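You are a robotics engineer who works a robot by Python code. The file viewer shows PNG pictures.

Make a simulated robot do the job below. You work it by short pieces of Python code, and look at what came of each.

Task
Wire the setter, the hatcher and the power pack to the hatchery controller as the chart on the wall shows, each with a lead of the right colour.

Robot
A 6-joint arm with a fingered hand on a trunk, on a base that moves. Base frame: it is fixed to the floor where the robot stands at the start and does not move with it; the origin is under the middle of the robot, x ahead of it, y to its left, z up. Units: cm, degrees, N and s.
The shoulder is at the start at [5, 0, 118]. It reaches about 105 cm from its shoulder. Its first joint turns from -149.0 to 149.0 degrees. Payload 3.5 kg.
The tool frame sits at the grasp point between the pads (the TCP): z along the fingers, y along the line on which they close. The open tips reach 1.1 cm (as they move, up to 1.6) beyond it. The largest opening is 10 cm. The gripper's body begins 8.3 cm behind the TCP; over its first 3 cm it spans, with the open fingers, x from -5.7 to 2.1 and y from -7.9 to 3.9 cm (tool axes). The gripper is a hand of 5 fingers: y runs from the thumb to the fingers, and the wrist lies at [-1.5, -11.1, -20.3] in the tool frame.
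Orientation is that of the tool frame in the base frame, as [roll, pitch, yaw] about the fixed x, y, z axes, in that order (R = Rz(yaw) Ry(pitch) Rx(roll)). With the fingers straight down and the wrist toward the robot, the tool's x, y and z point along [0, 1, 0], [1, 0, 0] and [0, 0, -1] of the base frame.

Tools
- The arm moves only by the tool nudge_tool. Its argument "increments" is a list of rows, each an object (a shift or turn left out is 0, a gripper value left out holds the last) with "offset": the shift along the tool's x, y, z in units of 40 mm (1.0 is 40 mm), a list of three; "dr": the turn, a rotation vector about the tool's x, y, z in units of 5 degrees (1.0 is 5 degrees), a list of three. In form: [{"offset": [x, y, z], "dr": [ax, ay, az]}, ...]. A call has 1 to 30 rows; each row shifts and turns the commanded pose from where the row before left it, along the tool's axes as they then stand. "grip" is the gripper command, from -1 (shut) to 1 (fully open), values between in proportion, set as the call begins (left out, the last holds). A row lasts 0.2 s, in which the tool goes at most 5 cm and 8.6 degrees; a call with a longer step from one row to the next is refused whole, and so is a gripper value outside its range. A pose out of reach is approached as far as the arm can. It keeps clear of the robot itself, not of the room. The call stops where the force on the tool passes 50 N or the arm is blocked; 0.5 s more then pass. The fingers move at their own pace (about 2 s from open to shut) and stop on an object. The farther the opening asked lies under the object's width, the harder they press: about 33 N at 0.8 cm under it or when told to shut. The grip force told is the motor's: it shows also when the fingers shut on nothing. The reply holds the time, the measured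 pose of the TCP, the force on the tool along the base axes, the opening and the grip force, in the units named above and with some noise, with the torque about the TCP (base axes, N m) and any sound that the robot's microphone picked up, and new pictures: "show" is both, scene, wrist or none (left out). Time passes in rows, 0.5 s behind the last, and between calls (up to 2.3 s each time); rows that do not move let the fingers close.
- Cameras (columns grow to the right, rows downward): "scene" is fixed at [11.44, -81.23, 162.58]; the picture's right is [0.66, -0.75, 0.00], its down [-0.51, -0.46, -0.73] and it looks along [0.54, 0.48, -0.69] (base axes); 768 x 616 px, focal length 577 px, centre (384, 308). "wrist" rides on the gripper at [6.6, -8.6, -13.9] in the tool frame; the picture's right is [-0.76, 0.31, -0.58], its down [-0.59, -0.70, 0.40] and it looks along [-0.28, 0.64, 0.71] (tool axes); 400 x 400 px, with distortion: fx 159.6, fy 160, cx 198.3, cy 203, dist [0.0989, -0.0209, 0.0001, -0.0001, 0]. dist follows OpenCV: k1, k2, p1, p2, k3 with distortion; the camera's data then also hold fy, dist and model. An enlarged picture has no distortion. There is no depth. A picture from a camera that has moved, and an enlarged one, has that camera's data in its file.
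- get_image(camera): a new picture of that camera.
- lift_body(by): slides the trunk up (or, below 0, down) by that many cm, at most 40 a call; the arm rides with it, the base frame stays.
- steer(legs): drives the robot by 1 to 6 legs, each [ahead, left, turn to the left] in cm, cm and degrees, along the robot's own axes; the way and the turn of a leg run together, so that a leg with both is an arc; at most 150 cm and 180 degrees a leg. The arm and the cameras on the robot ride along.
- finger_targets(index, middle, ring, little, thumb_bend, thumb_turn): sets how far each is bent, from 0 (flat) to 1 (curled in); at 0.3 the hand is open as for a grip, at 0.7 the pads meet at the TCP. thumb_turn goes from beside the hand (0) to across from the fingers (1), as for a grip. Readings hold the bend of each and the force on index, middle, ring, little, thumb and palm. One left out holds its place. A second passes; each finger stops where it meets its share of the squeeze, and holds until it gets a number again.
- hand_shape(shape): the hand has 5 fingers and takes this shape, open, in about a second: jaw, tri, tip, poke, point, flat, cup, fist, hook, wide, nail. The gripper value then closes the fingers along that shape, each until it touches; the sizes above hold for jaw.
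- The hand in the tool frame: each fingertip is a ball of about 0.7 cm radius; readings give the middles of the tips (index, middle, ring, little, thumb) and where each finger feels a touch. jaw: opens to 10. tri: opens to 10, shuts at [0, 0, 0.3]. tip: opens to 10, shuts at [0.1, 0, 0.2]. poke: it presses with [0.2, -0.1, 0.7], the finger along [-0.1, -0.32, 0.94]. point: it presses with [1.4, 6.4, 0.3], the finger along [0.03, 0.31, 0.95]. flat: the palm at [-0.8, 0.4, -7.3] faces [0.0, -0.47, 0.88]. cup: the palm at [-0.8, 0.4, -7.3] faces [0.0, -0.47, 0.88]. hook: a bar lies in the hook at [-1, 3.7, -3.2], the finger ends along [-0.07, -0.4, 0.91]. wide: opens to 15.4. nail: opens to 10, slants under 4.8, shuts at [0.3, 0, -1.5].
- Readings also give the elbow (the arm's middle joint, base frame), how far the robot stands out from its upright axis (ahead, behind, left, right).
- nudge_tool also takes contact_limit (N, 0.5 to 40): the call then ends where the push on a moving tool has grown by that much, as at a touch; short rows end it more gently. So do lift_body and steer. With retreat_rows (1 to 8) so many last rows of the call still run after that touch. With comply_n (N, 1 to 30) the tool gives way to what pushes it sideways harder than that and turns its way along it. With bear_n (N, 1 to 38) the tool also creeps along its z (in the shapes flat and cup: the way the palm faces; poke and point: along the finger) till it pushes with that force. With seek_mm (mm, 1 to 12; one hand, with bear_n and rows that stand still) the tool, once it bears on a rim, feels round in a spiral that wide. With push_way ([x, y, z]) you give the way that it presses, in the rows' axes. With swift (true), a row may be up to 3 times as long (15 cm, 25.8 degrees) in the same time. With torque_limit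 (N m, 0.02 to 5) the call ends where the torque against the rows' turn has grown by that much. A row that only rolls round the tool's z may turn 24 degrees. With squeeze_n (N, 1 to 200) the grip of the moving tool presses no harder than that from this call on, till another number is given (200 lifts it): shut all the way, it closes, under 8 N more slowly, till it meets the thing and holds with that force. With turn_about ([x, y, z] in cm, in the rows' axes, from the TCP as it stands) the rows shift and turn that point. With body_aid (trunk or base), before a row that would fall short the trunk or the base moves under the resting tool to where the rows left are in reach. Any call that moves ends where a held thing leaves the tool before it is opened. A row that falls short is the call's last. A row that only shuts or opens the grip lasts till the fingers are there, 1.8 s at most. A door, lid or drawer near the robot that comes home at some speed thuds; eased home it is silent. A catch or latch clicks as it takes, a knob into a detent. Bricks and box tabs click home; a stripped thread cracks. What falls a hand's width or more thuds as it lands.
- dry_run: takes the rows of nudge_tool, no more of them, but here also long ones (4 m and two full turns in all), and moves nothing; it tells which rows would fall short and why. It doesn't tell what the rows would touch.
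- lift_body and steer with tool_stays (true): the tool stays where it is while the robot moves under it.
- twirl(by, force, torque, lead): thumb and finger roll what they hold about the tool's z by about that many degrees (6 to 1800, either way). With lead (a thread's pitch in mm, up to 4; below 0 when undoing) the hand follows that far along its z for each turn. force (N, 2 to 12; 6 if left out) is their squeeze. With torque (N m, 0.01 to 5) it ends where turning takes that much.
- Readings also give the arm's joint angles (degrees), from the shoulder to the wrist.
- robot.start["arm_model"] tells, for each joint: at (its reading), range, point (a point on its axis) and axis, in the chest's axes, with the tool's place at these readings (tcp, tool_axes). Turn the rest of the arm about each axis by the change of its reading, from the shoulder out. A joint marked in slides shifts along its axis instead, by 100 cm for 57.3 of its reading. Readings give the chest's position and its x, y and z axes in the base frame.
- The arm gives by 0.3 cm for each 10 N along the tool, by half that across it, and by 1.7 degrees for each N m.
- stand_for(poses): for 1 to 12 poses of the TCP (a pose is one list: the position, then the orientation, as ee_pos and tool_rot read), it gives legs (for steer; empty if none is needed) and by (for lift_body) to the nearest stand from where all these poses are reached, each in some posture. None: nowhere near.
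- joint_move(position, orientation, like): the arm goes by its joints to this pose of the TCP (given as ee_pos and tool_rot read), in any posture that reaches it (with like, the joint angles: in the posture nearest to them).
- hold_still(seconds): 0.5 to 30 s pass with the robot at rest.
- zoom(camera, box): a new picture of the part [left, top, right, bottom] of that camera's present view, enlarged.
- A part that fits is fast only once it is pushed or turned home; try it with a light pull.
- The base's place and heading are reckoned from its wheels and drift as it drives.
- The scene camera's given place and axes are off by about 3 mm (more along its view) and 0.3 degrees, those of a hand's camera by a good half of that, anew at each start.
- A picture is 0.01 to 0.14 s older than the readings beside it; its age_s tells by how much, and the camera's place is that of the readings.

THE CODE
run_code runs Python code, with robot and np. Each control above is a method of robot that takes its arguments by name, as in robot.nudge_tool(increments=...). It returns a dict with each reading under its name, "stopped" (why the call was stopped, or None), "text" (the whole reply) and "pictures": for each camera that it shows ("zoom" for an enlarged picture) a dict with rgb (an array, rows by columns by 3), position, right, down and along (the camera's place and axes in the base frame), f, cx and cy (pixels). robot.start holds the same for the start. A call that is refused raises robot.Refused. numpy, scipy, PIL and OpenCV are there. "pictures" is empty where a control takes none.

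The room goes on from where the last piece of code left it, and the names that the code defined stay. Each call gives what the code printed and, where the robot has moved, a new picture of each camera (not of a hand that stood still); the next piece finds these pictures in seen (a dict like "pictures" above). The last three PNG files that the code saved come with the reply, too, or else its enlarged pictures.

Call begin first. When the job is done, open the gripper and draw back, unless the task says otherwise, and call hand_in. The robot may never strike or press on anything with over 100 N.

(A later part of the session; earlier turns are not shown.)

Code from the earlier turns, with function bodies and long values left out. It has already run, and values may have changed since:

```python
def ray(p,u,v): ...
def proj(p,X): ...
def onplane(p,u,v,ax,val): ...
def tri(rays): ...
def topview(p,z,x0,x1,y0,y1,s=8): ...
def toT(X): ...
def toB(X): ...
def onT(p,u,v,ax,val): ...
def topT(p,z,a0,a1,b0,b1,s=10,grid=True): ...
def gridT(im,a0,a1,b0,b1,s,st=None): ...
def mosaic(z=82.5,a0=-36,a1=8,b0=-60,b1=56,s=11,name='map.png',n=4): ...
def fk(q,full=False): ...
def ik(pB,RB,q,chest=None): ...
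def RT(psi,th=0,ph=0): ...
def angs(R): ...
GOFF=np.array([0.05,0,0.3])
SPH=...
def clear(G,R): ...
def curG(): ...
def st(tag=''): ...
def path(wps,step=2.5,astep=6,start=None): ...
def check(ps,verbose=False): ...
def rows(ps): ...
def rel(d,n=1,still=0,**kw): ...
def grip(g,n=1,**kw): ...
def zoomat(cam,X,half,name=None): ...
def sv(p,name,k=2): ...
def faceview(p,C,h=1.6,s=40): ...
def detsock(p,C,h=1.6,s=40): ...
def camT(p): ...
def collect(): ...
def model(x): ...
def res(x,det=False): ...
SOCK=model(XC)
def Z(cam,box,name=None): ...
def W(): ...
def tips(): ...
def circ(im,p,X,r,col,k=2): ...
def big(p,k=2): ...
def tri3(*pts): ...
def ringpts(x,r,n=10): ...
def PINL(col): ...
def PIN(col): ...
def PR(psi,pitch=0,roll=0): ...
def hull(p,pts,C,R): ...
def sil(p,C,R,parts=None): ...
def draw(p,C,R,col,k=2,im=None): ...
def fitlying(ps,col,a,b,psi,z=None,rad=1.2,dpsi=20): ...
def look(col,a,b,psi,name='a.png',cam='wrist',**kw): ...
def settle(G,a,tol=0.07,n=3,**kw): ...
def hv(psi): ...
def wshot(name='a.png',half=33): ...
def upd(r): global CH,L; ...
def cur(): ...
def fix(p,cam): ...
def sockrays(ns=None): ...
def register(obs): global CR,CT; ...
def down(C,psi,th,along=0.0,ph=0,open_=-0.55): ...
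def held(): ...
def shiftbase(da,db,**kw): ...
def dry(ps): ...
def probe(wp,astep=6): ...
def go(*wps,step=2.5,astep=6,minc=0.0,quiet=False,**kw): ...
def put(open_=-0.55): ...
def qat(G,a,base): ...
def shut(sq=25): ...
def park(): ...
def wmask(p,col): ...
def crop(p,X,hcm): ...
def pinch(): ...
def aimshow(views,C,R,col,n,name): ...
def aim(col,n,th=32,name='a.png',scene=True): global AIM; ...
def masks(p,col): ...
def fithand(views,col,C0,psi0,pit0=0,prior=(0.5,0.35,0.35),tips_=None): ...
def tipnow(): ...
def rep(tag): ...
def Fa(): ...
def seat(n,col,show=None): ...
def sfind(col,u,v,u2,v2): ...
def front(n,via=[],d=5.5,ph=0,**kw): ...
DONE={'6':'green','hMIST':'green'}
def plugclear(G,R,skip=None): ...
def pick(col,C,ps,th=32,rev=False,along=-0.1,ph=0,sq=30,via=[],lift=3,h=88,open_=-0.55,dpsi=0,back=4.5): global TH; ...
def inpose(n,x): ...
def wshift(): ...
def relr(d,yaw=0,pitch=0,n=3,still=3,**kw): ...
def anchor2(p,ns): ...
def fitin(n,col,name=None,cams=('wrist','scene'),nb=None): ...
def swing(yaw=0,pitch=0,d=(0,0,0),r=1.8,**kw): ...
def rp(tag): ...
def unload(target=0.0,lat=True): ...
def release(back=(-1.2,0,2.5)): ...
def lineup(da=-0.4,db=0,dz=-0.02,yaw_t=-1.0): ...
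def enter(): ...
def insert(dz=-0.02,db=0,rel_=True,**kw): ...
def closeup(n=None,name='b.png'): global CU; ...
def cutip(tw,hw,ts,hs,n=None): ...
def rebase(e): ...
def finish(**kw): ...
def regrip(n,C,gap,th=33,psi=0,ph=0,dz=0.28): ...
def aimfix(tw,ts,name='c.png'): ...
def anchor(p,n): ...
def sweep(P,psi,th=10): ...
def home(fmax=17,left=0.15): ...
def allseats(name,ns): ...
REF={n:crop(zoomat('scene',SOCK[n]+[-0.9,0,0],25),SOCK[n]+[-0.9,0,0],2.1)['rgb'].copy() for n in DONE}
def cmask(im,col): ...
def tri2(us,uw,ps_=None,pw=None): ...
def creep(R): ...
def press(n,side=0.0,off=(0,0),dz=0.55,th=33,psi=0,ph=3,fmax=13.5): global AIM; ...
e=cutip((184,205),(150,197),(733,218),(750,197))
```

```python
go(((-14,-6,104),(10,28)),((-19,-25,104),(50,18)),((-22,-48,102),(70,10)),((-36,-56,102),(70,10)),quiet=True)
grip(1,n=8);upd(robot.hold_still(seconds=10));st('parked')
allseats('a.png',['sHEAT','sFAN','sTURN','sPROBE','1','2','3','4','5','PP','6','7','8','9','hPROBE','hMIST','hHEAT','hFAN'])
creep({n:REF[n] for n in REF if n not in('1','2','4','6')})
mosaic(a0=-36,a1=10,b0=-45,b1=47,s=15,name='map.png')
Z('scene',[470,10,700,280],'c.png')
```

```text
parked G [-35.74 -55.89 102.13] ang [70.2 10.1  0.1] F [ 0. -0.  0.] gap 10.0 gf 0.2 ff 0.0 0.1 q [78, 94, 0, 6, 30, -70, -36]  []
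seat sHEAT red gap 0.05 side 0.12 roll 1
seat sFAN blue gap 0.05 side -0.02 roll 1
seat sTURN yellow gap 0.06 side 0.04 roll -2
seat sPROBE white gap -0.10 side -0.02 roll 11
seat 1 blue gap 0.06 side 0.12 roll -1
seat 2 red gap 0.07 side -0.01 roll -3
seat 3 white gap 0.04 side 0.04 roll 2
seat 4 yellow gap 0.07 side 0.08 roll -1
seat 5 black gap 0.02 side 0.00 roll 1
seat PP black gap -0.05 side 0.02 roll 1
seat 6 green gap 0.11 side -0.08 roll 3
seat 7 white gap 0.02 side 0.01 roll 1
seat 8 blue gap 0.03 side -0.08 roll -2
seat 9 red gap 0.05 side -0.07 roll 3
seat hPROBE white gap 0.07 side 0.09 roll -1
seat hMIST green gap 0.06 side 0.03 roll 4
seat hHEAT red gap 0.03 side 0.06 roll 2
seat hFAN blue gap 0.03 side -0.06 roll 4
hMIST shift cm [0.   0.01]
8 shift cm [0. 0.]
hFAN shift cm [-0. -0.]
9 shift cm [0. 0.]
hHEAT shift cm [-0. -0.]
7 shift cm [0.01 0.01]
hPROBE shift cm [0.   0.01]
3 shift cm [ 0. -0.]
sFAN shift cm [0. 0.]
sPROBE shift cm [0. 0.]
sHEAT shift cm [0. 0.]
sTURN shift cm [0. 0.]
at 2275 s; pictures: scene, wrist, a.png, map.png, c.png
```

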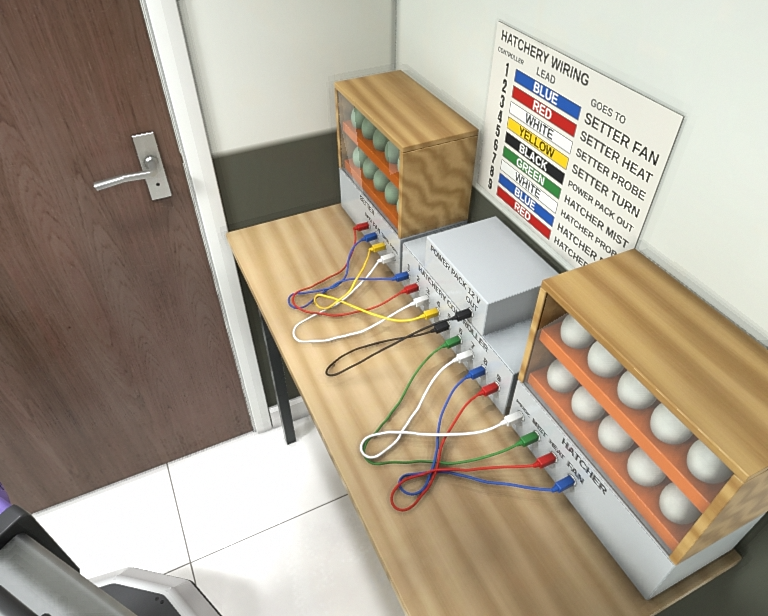

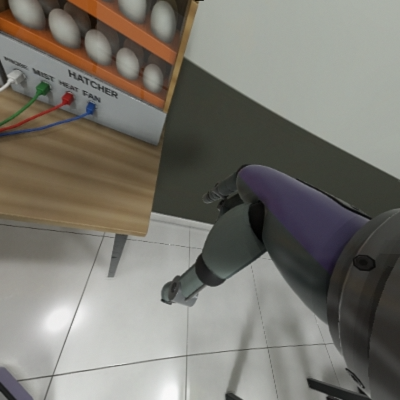

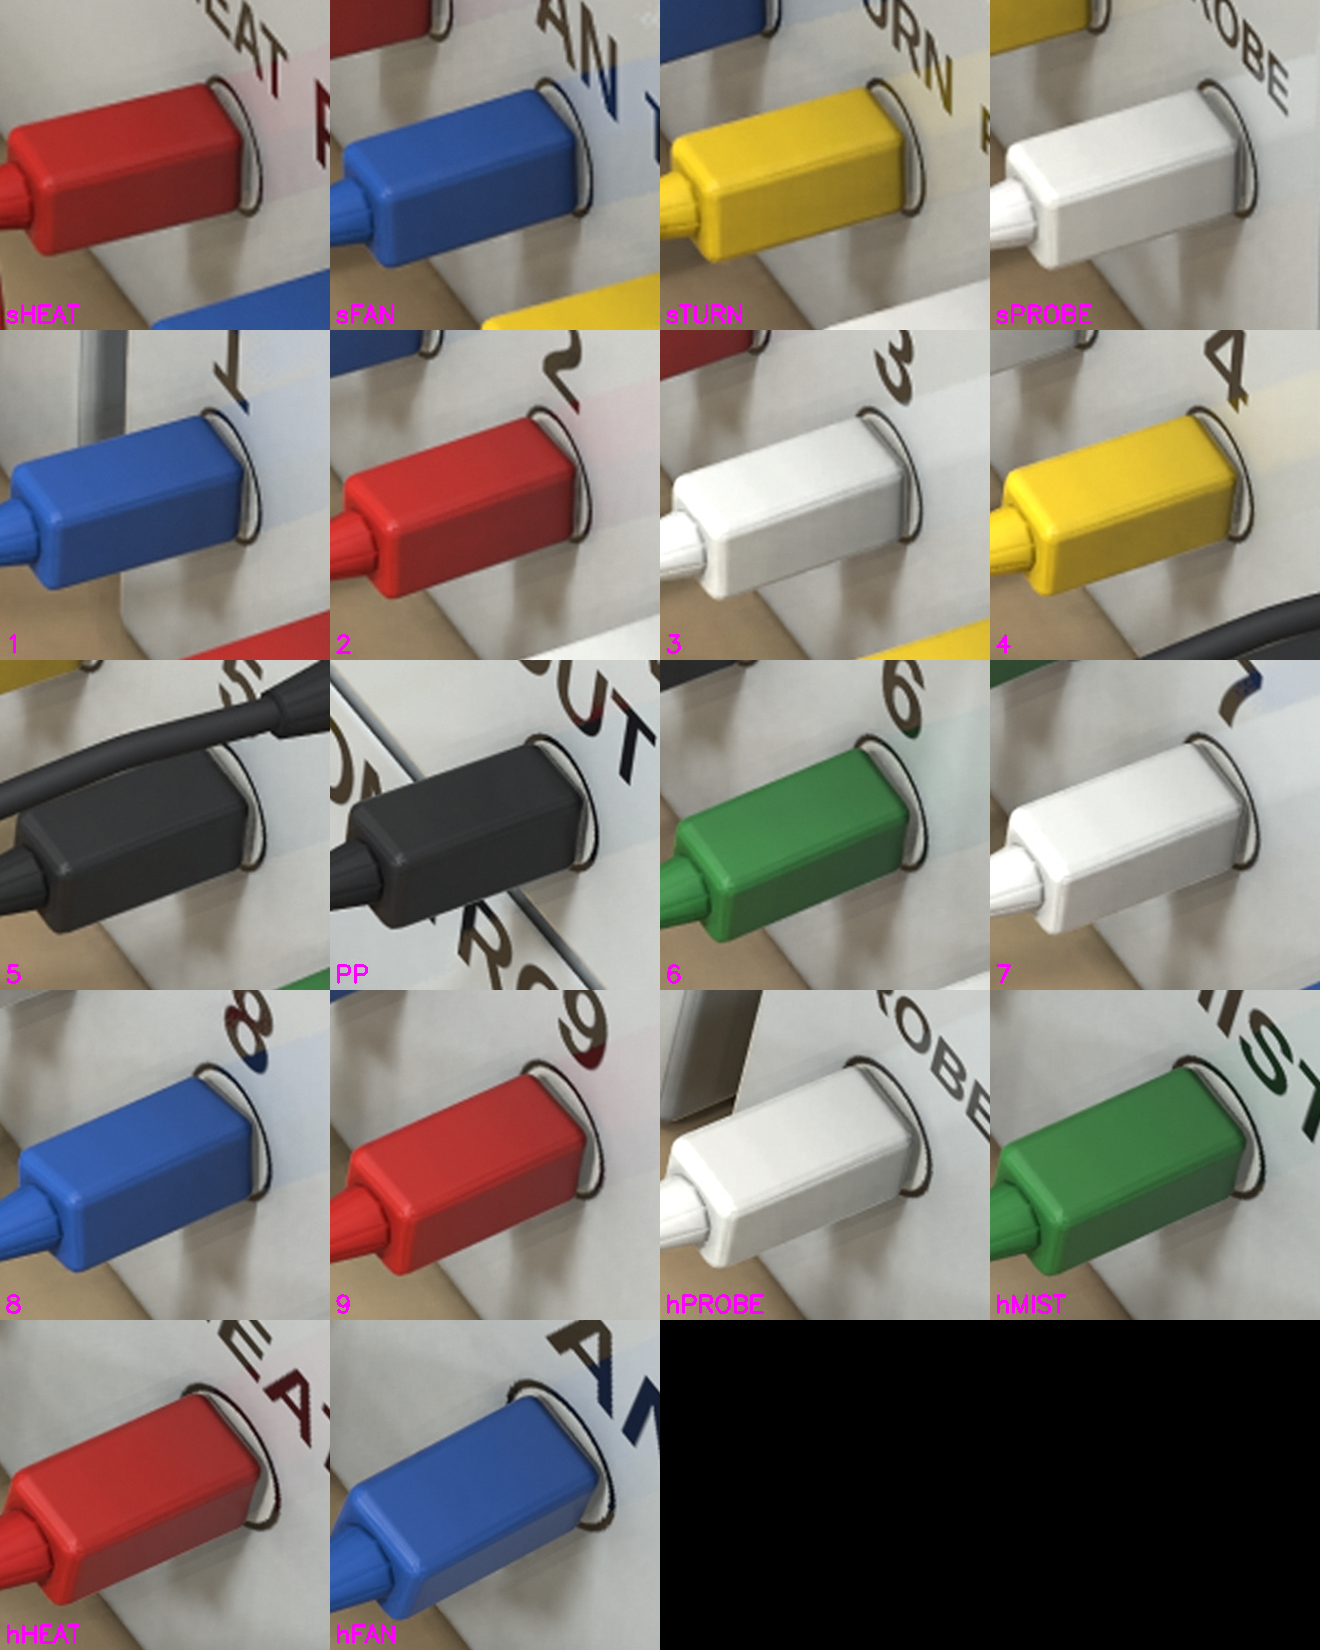

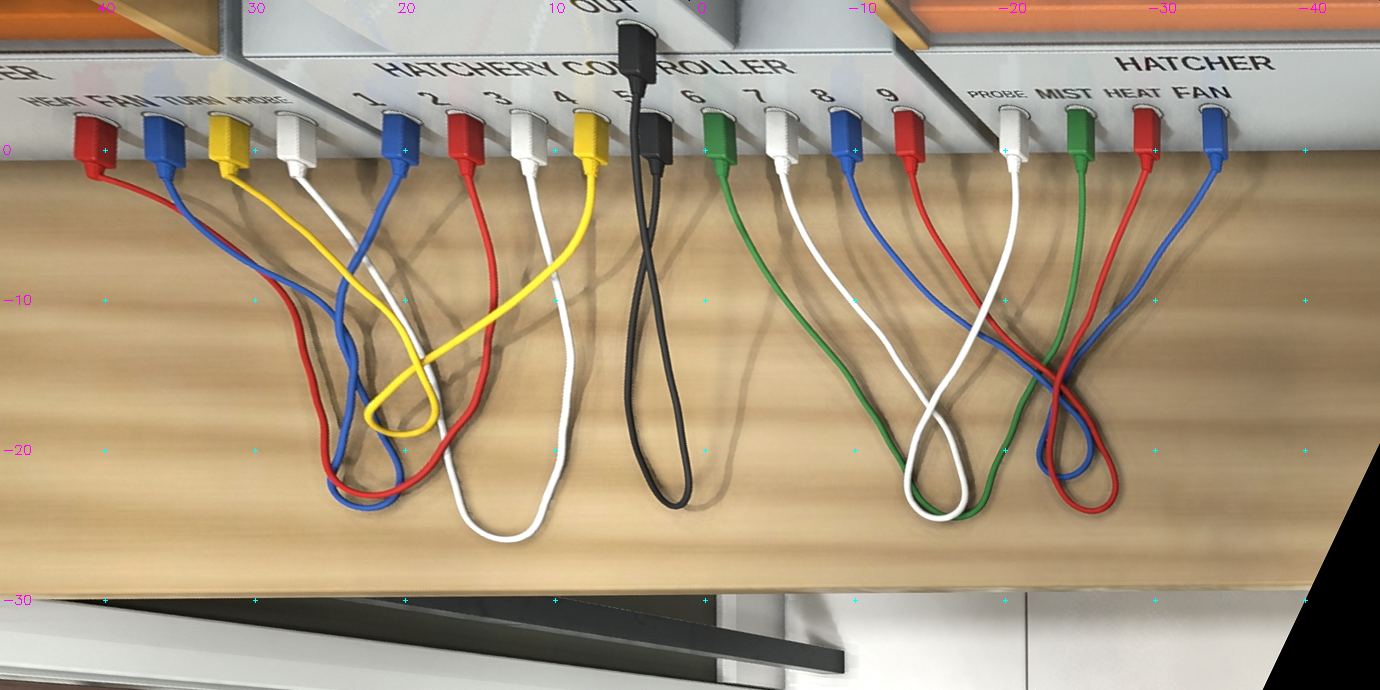

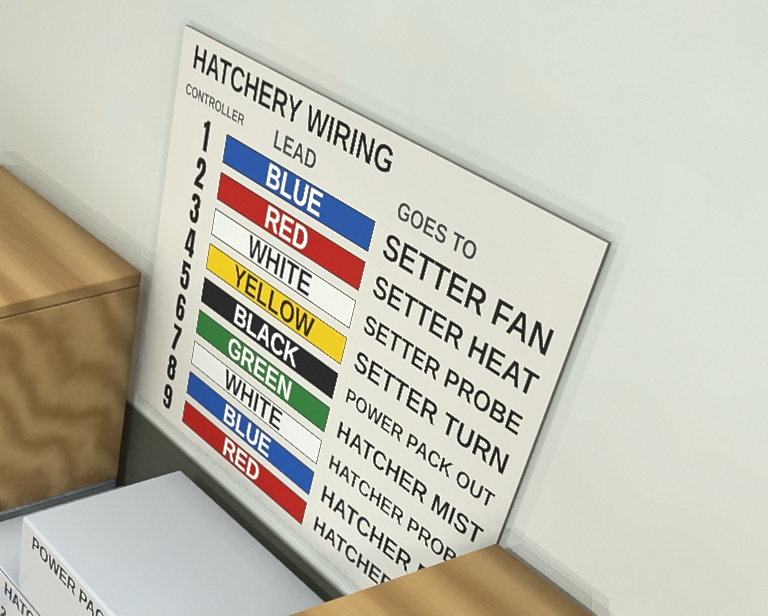

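```python
def clr_all(G,R,skip):
    p=G-R@GOFF;out={}
    for i,(c,r) in enumerate(SPH+[((0,1.7,0.3),0.7),((0,-1.7,0.3),0.85)]):
        c=p+R@np.array(c)
        for n in ['4','5','7','8','PP']:
            S=SOCK[n]
            d=np.linalg.norm(c-[np.clip(c[0],S[0]-3.6,S[0]),S[1],S[2]])-r-0.7
            out[n]=min(out.get(n,(99,)),(round(float(d),1),i))
        for n in ['5','6','7','PP']:
            S=SOCK[n]
            for t in range(5,14):
                d=np.linalg.norm(c-[S[0]-t,S[1],S[2]-0.035*(t-3.5)**2])-r-0.2
                out['c'+n]=min(out.get('c'+n,(99,)),(round(float(d),1),i,t))
    return out
print([(i,np.round(c,1).tolist(),r) for i,(c,r) in enumerate(SPH)])
for th in (33,40,46,52):
    for ph in (0,-10):
        G=SOCK['6']+[-1.7,0.1,0.5];print(th,ph,clr_all(G,RT(0,th,ph),'6'),clear(G,RT(0,th,ph)))
```

```text
[(0, [0.3, 2.6, -1.8], 0.9), (1, [0.6, 3.4, -4.0], 1.1), (2, [1.0, 2.0, -7.5], 1.5), (3, [0, -3, -2], 1.1), (4, [0.3, -4.0, -4.5], 1.4), (5, [0.3, -3.5, -8.0], 2.0), (6, [-1.1, 2.0, -2.4], 0.9), (7, [-2.8, 2.0, -2.9], 0.9), (8, [-4.3, 1.5, -3.8], 0.9), (9, [-4.3, 1.0, -7.5], 1.6), (10, [-1.7, -2.0, -10.0], 4.1), (11, [-1.6, -6.5, -14.5], 4.4), (12, [6.6, -8.6, -13.9], 2.2), (13, [-1.5, -11.1, -20.3], 6.3)]
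33 0 {'4': (3.7, 3), '5': (0.7, 15), '7': (1.1, 14), '8': (4.4, 0), 'PP': (-0.4, 2), 'c5': (2.0, 3, 5), 'c6': (1.4, 8, 7), 'c7': (1.7, 7, 5), 'cPP': (-0.9, 2, 5)} (np.float64(1.6), 'ctrl', 0)
33 -10 {'4': (3.0, 4), '5': (0.2, 3), '7': (1.1, 14), '8': (4.9, 0), 'PP': (-0.1, 2), 'c5': (1.6, 3, 5), 'c6': (1.5, 8, 7), 'c7': (2.1, 7, 5), 'cPP': (-0.3, 2, 5)} (np.float64(1.6), 'ctrl', 0)
40 0 {'4': (3.6, 3), '5': (0.6, 3), '7': (1.1, 0), '8': (4.4, 0), 'PP': (0.6, 2), 'c5': (1.8, 3, 5), 'c6': (0.9, 8, 7), 'c7': (1.4, 7, 6), 'cPP': (-0.6, 2, 6)} (np.float64(1.9), 'pp', 0)
40 -10 {'4': (2.9, 4), '5': (0.0, 3), '7': (1.1, 14), '8': (4.9, 0), 'PP': (0.7, 2), 'c5': (1.3, 3, 5), 'c6': (1.0, 8, 7), 'c7': (1.7, 7, 6), 'cPP': (-0.2, 2, 6)} (np.float64(1.9), 'pp', 0)
46 0 {'4': (3.5, 3), '5': (0.5, 3), '7': (1.0, 0), '8': (4.3, 0), 'PP': (1.4, 2), 'c5': (1.5, 3, 5), 'c6': (0.6, 8, 7), 'c7': (1.2, 7, 6), 'cPP': (-0.3, 2, 7)} (np.float64(2.0), 'ctrl', 0)
46 -10 {'4': (2.8, 4), '5': (-0.1, 3), '7': (1.1, 14), '8': (4.8, 0), 'PP': (1.4, 2), 'c5': (1.1, 3, 5), 'c6': (0.7, 8, 7), 'c7': (1.4, 7, 6), 'cPP': (-0.1, 2, 7)} (np.float64(2.0), 'ctrl', 0)
52 0 {'4': (3.5, 3), '5': (0.3, 3), '7': (0.9, 0), '8': (4.2, 1), 'PP': (2.2, 2), 'c5': (1.3, 3, 5), 'c6': (0.4, 8, 7), 'c7': (1.1, 7, 6), 'cPP': (-0.1, 10, 11)} (np.float64(2.2), 'ctrl', 0)
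52 -10 {'4': (2.7, 4), '5': (-0.3, 3), '7': (1.1, 14), '8': (4.7, 0), 'PP': (2.2, 2), 'c5': (0.9, 3, 5), 'c6': (0.6, 8, 7), 'c7': (1.1, 7, 6), 'cPP': (0.1, 2, 8)} (np.float64(2.2), 'ctrl', 0)
at 2275 s; pictures: none, as the robot has not moved
```

```python
grip(-0.6,n=8)
go(((-22,-48,106),(70,10)),((-19,-22,108),(50,18)),((-15,0,110),(15,30)),((-10,7,100),(0,40)),((-5,5,91),(0,46)),quiet=True)
G=SOCK['6']+[-1.68,0.07,0.5]
go((G+[-1.6,0,2.3],(0,46)),step=0.6,contact_limit=4)
wshot('a.png');Z('scene',[380,260,520,380],'b.png')
```

```text
go G [-3.11 -3.79 89.13] ang [-0.2 45.9  0.1] F [ 0.1  0.  -0.4] gap 2.21 gf 0.0 ff 0.0 0.0 q [8, 76, 0, 10, -58, -58, 145]  []
at 2292 s; pictures: scene, wrist, a.png, b.png
```

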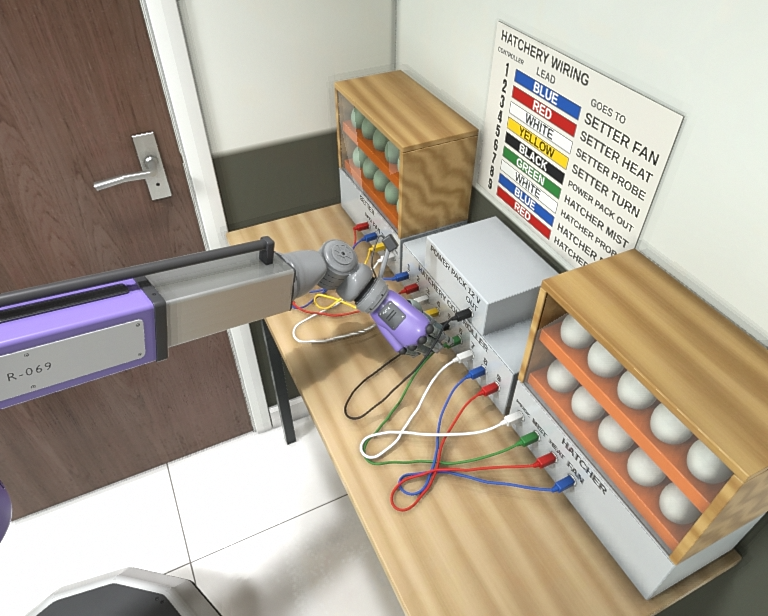

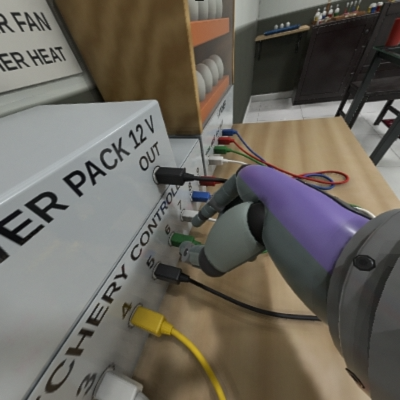

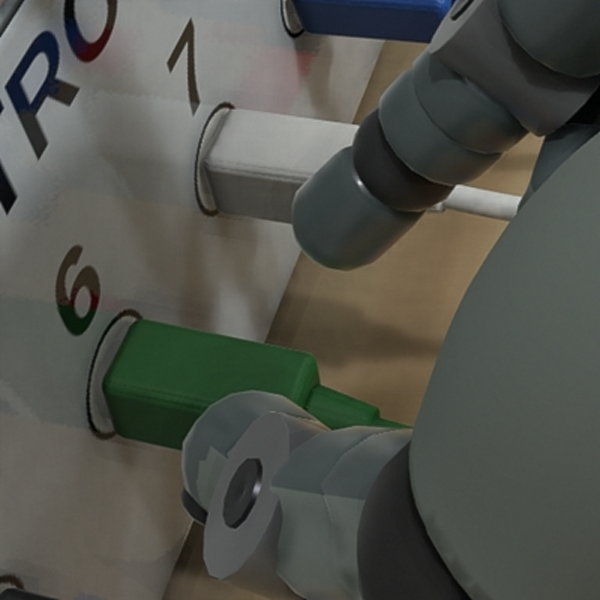

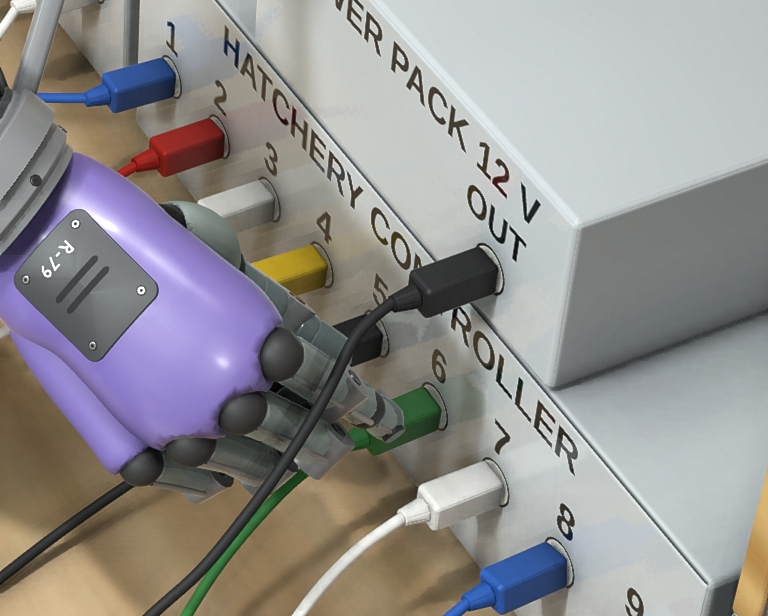

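```python
AIM=dict(n='6',col='green')
go((G+[-0.3,0,0.9],(0,46)),(G,(0,46)),step=0.4,contact_limit=4)
shut(30);relr((0,0,0));unload(lat=True);relr((0,0.06,0.03),n=2)
for i in range(8):
    F=Fa();relr((0.15,np.clip(F[1]*0.02,-0.04,0.04),0),n=2);F=Fa();t0,t4=L['fingertips'][0],L['fingertips'][4];print('  ',F.round(1),'w %.2f tx %.2f'%(t0[1]-t4[1],t4[0]-t0[0]))
    if F[0]<-13 or t4[0]-t0[0]<-0.45:break
unload(-6);grip(-0.6,n=3);rel((-0.8,0,2.4),n=6)
go(((-5,5,91),(0,46)),((-10,7,100),(0,40)),((-15,5,108),(15,30)),step=0.8,contact_limit=5)
allseats('a.png',['5','PP','6','7'])
```

```text
go G [-1.68 -4.06 86.7 ] ang [-0.2 45.9 -0.1] F [-1.4  0.4  1.1] gap 1.91 gf 0.0 ff 0.0 0.5 q [9, 75, 0, 11, -60, -57, 147]  []
shut G [-1.66 -4.   86.71] ang [ 0.2 46.   0.1] F [-0.8  1.2  0.3] gap 0.72 gf 30.1 ff 26.7 28.5 q [9, 75, 0, 11, -60, -57, 147]  []
  tips [0.08, 1.12, 0.33] [-0.02, -0.93, 0.21]
   [-0.4 -0.5 -1.4] w 2.17 tx -0.14
   [-3.5 -0.6 -0.7] w 2.17 tx -0.14
   [-5.6  0.4 -0.2] w 2.08 tx -0.27
   [-7.6 -0.4 -0.8] w 2.08 tx -0.27
   [-11.    2.1  -1.6] w 2.14 tx -0.28
   [-12.7   0.3  -3.2] w 2.17 tx -0.47
go G [-14.83   4.68 108.12] ang [15.  30.4  0.2] F [ 0.4  0.3 -0.1] gap 2.02 gf 0.1 ff 0.0 0.0 q [1, 97, 0, 5, -42, -76, 110]  []
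seat 5 black gap 0.05 side -0.03 roll -1
seat PP black gap -0.05 side 0.02 roll 2
seat 6 green gap 0.05 side -0.01 roll 1
seat 7 white gap 0.00 side 0.01 roll 1
at 2328 s; pictures: scene, wrist, a.png
```

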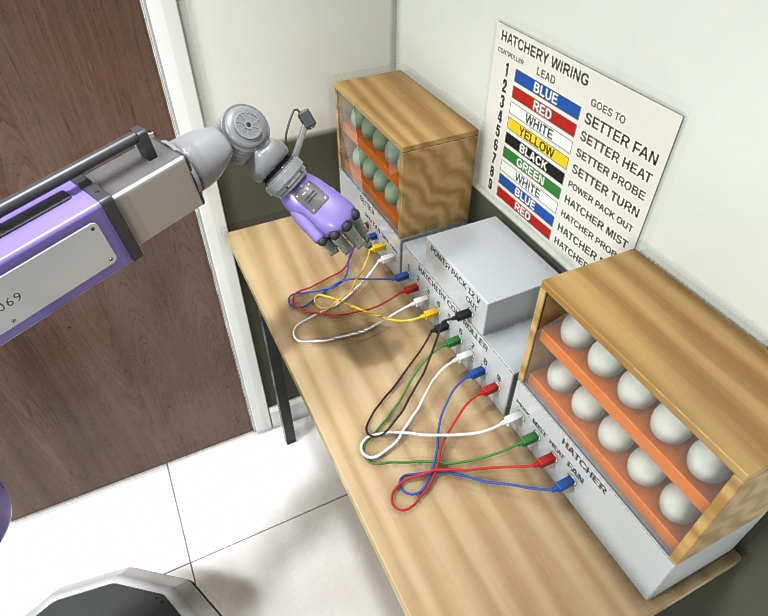

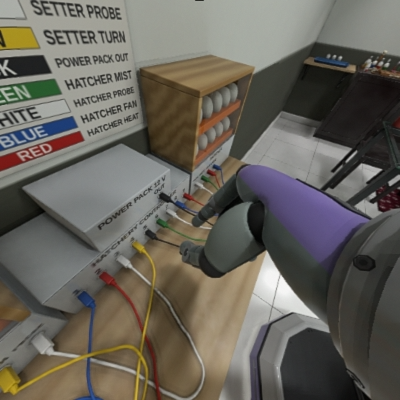

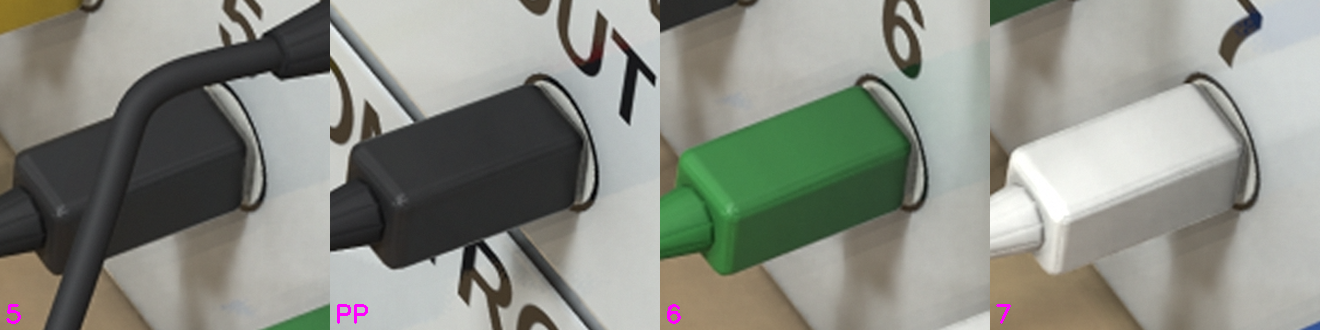

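```python
go(((-19,-22,108),(50,18)),((-22,-48,104),(70,10)),((-37,-56,102),(70,10)),quiet=True)
grip(1,n=8);upd(robot.hold_still(seconds=20));st('parked')
allseats('a.png',['sHEAT','sFAN','sTURN','sPROBE','1','2','3','4','5','PP','6','7','8','9','hPROBE','hMIST','hHEAT','hFAN'])
mosaic(a0=-36,a1=10,b0=-45,b1=47,s=15,name='map.png')
```

```text
parked G [-37.29 -56.04 102.07] ang [70.  10.   0.3] F [-0. -0.  0.] gap 9.97 gf 0.0 ff 0.0 0.0 q [80, 94, 0, 6, 30, -70, -37]  []
seat sHEAT red gap 0.04 side 0.13 roll 2
seat sFAN blue gap 0.04 side -0.01 roll -2
seat sTURN yellow gap 0.06 side 0.04 roll -2
seat sPROBE white gap -0.07 side -0.03 roll 10
seat 1 blue gap 0.06 side 0.12 roll -1
seat 2 red gap 0.07 side -0.01 roll -3
seat 3 white gap 0.05 side 0.03 roll 5
seat 4 yellow gap 0.06 side 0.08 roll -1
seat 5 black gap 0.05 side -0.03 roll -1
seat PP black gap -0.05 side 0.02 roll 3
seat 6 green gap 0.05 side -0.01 roll 2
seat 7 white gap 0.01 side 0.01 roll -1
seat 8 blue gap 0.02 side -0.08 roll -1
seat 9 red gap 0.06 side -0.07 roll 3
seat hPROBE white gap 0.08 side 0.08 roll -2
seat hMIST green gap 0.06 side 0.03 roll 4
seat hHEAT red gap 0.03 side 0.06 roll 2
seat hFAN blue gap 0.03 side -0.06 roll 4
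at 2358 s; pictures: scene, wrist, a.png, map.png
```

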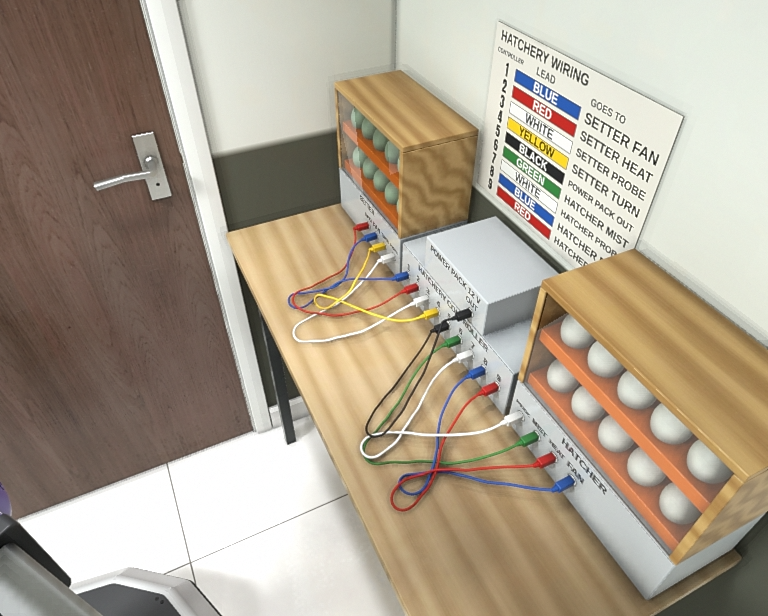

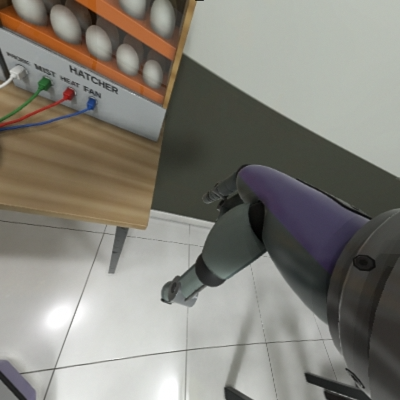

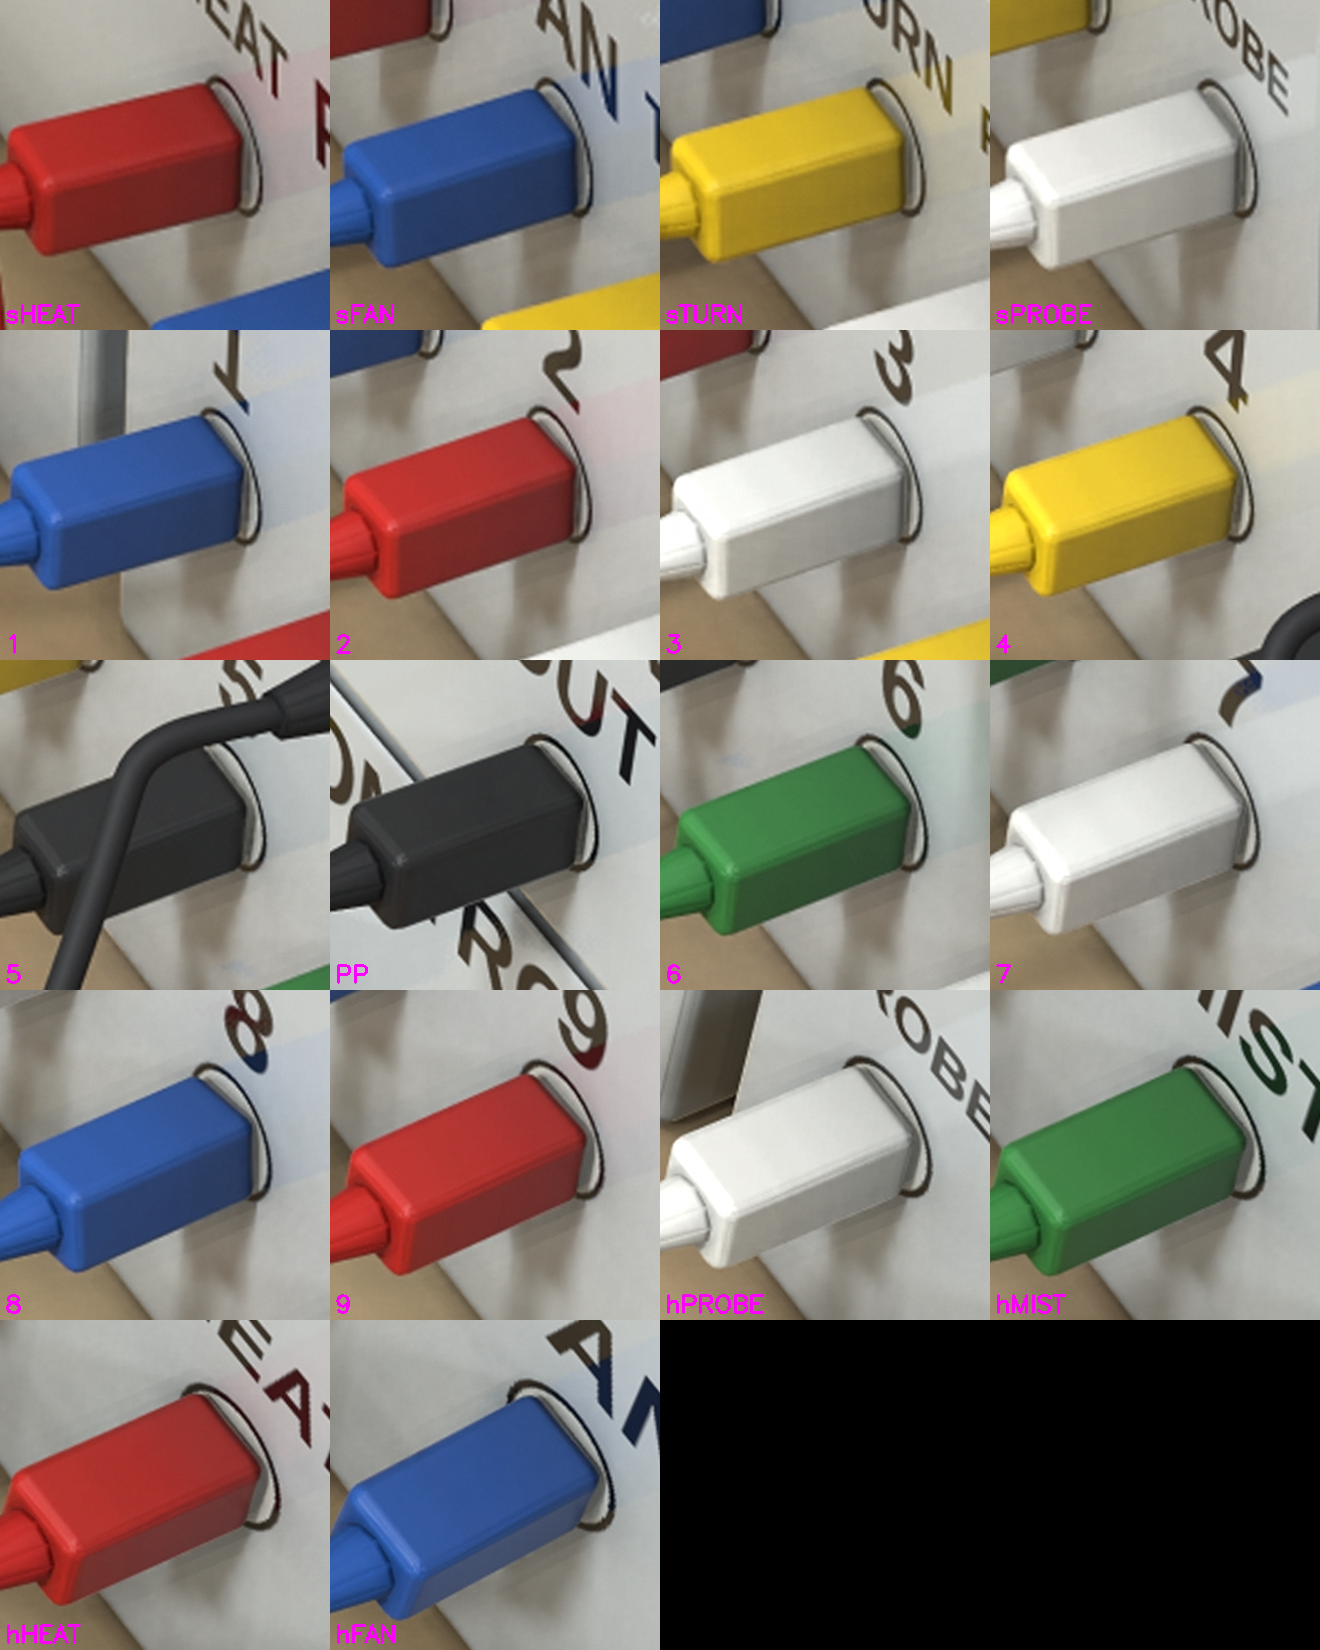

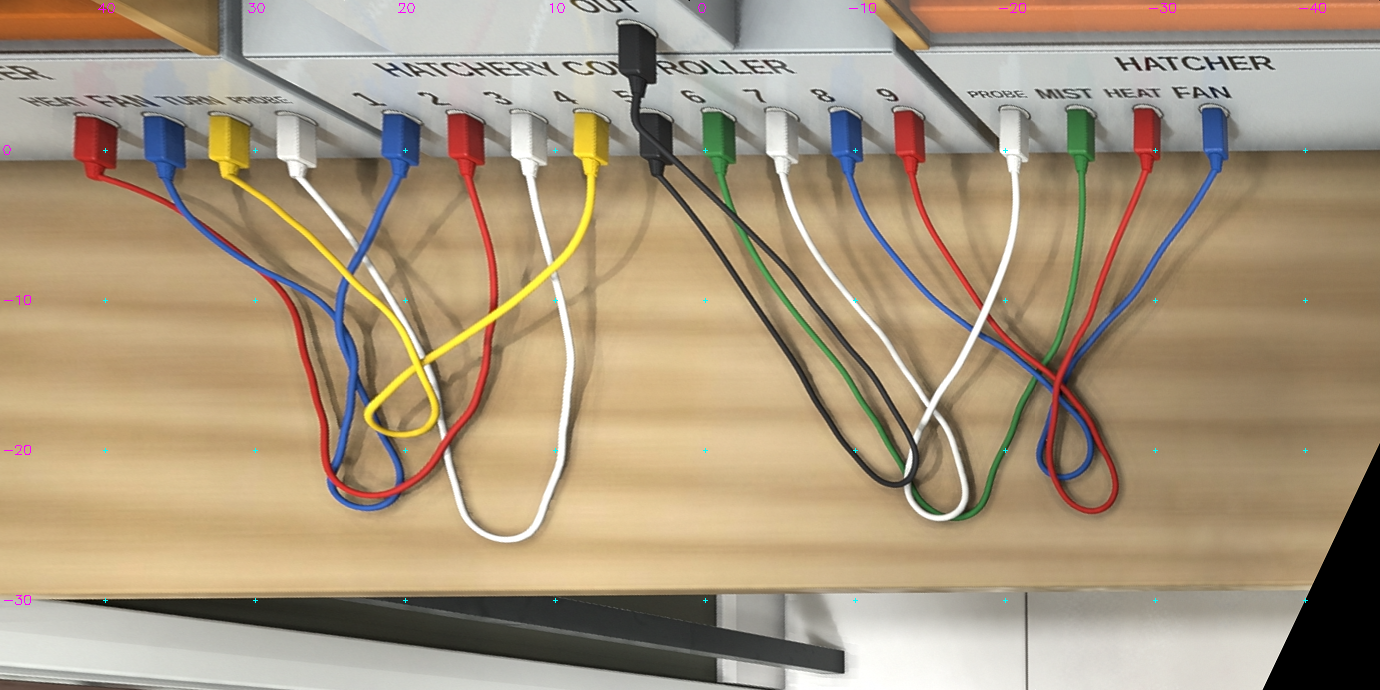

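Request:
hand_in()

```text
Handed in.
```

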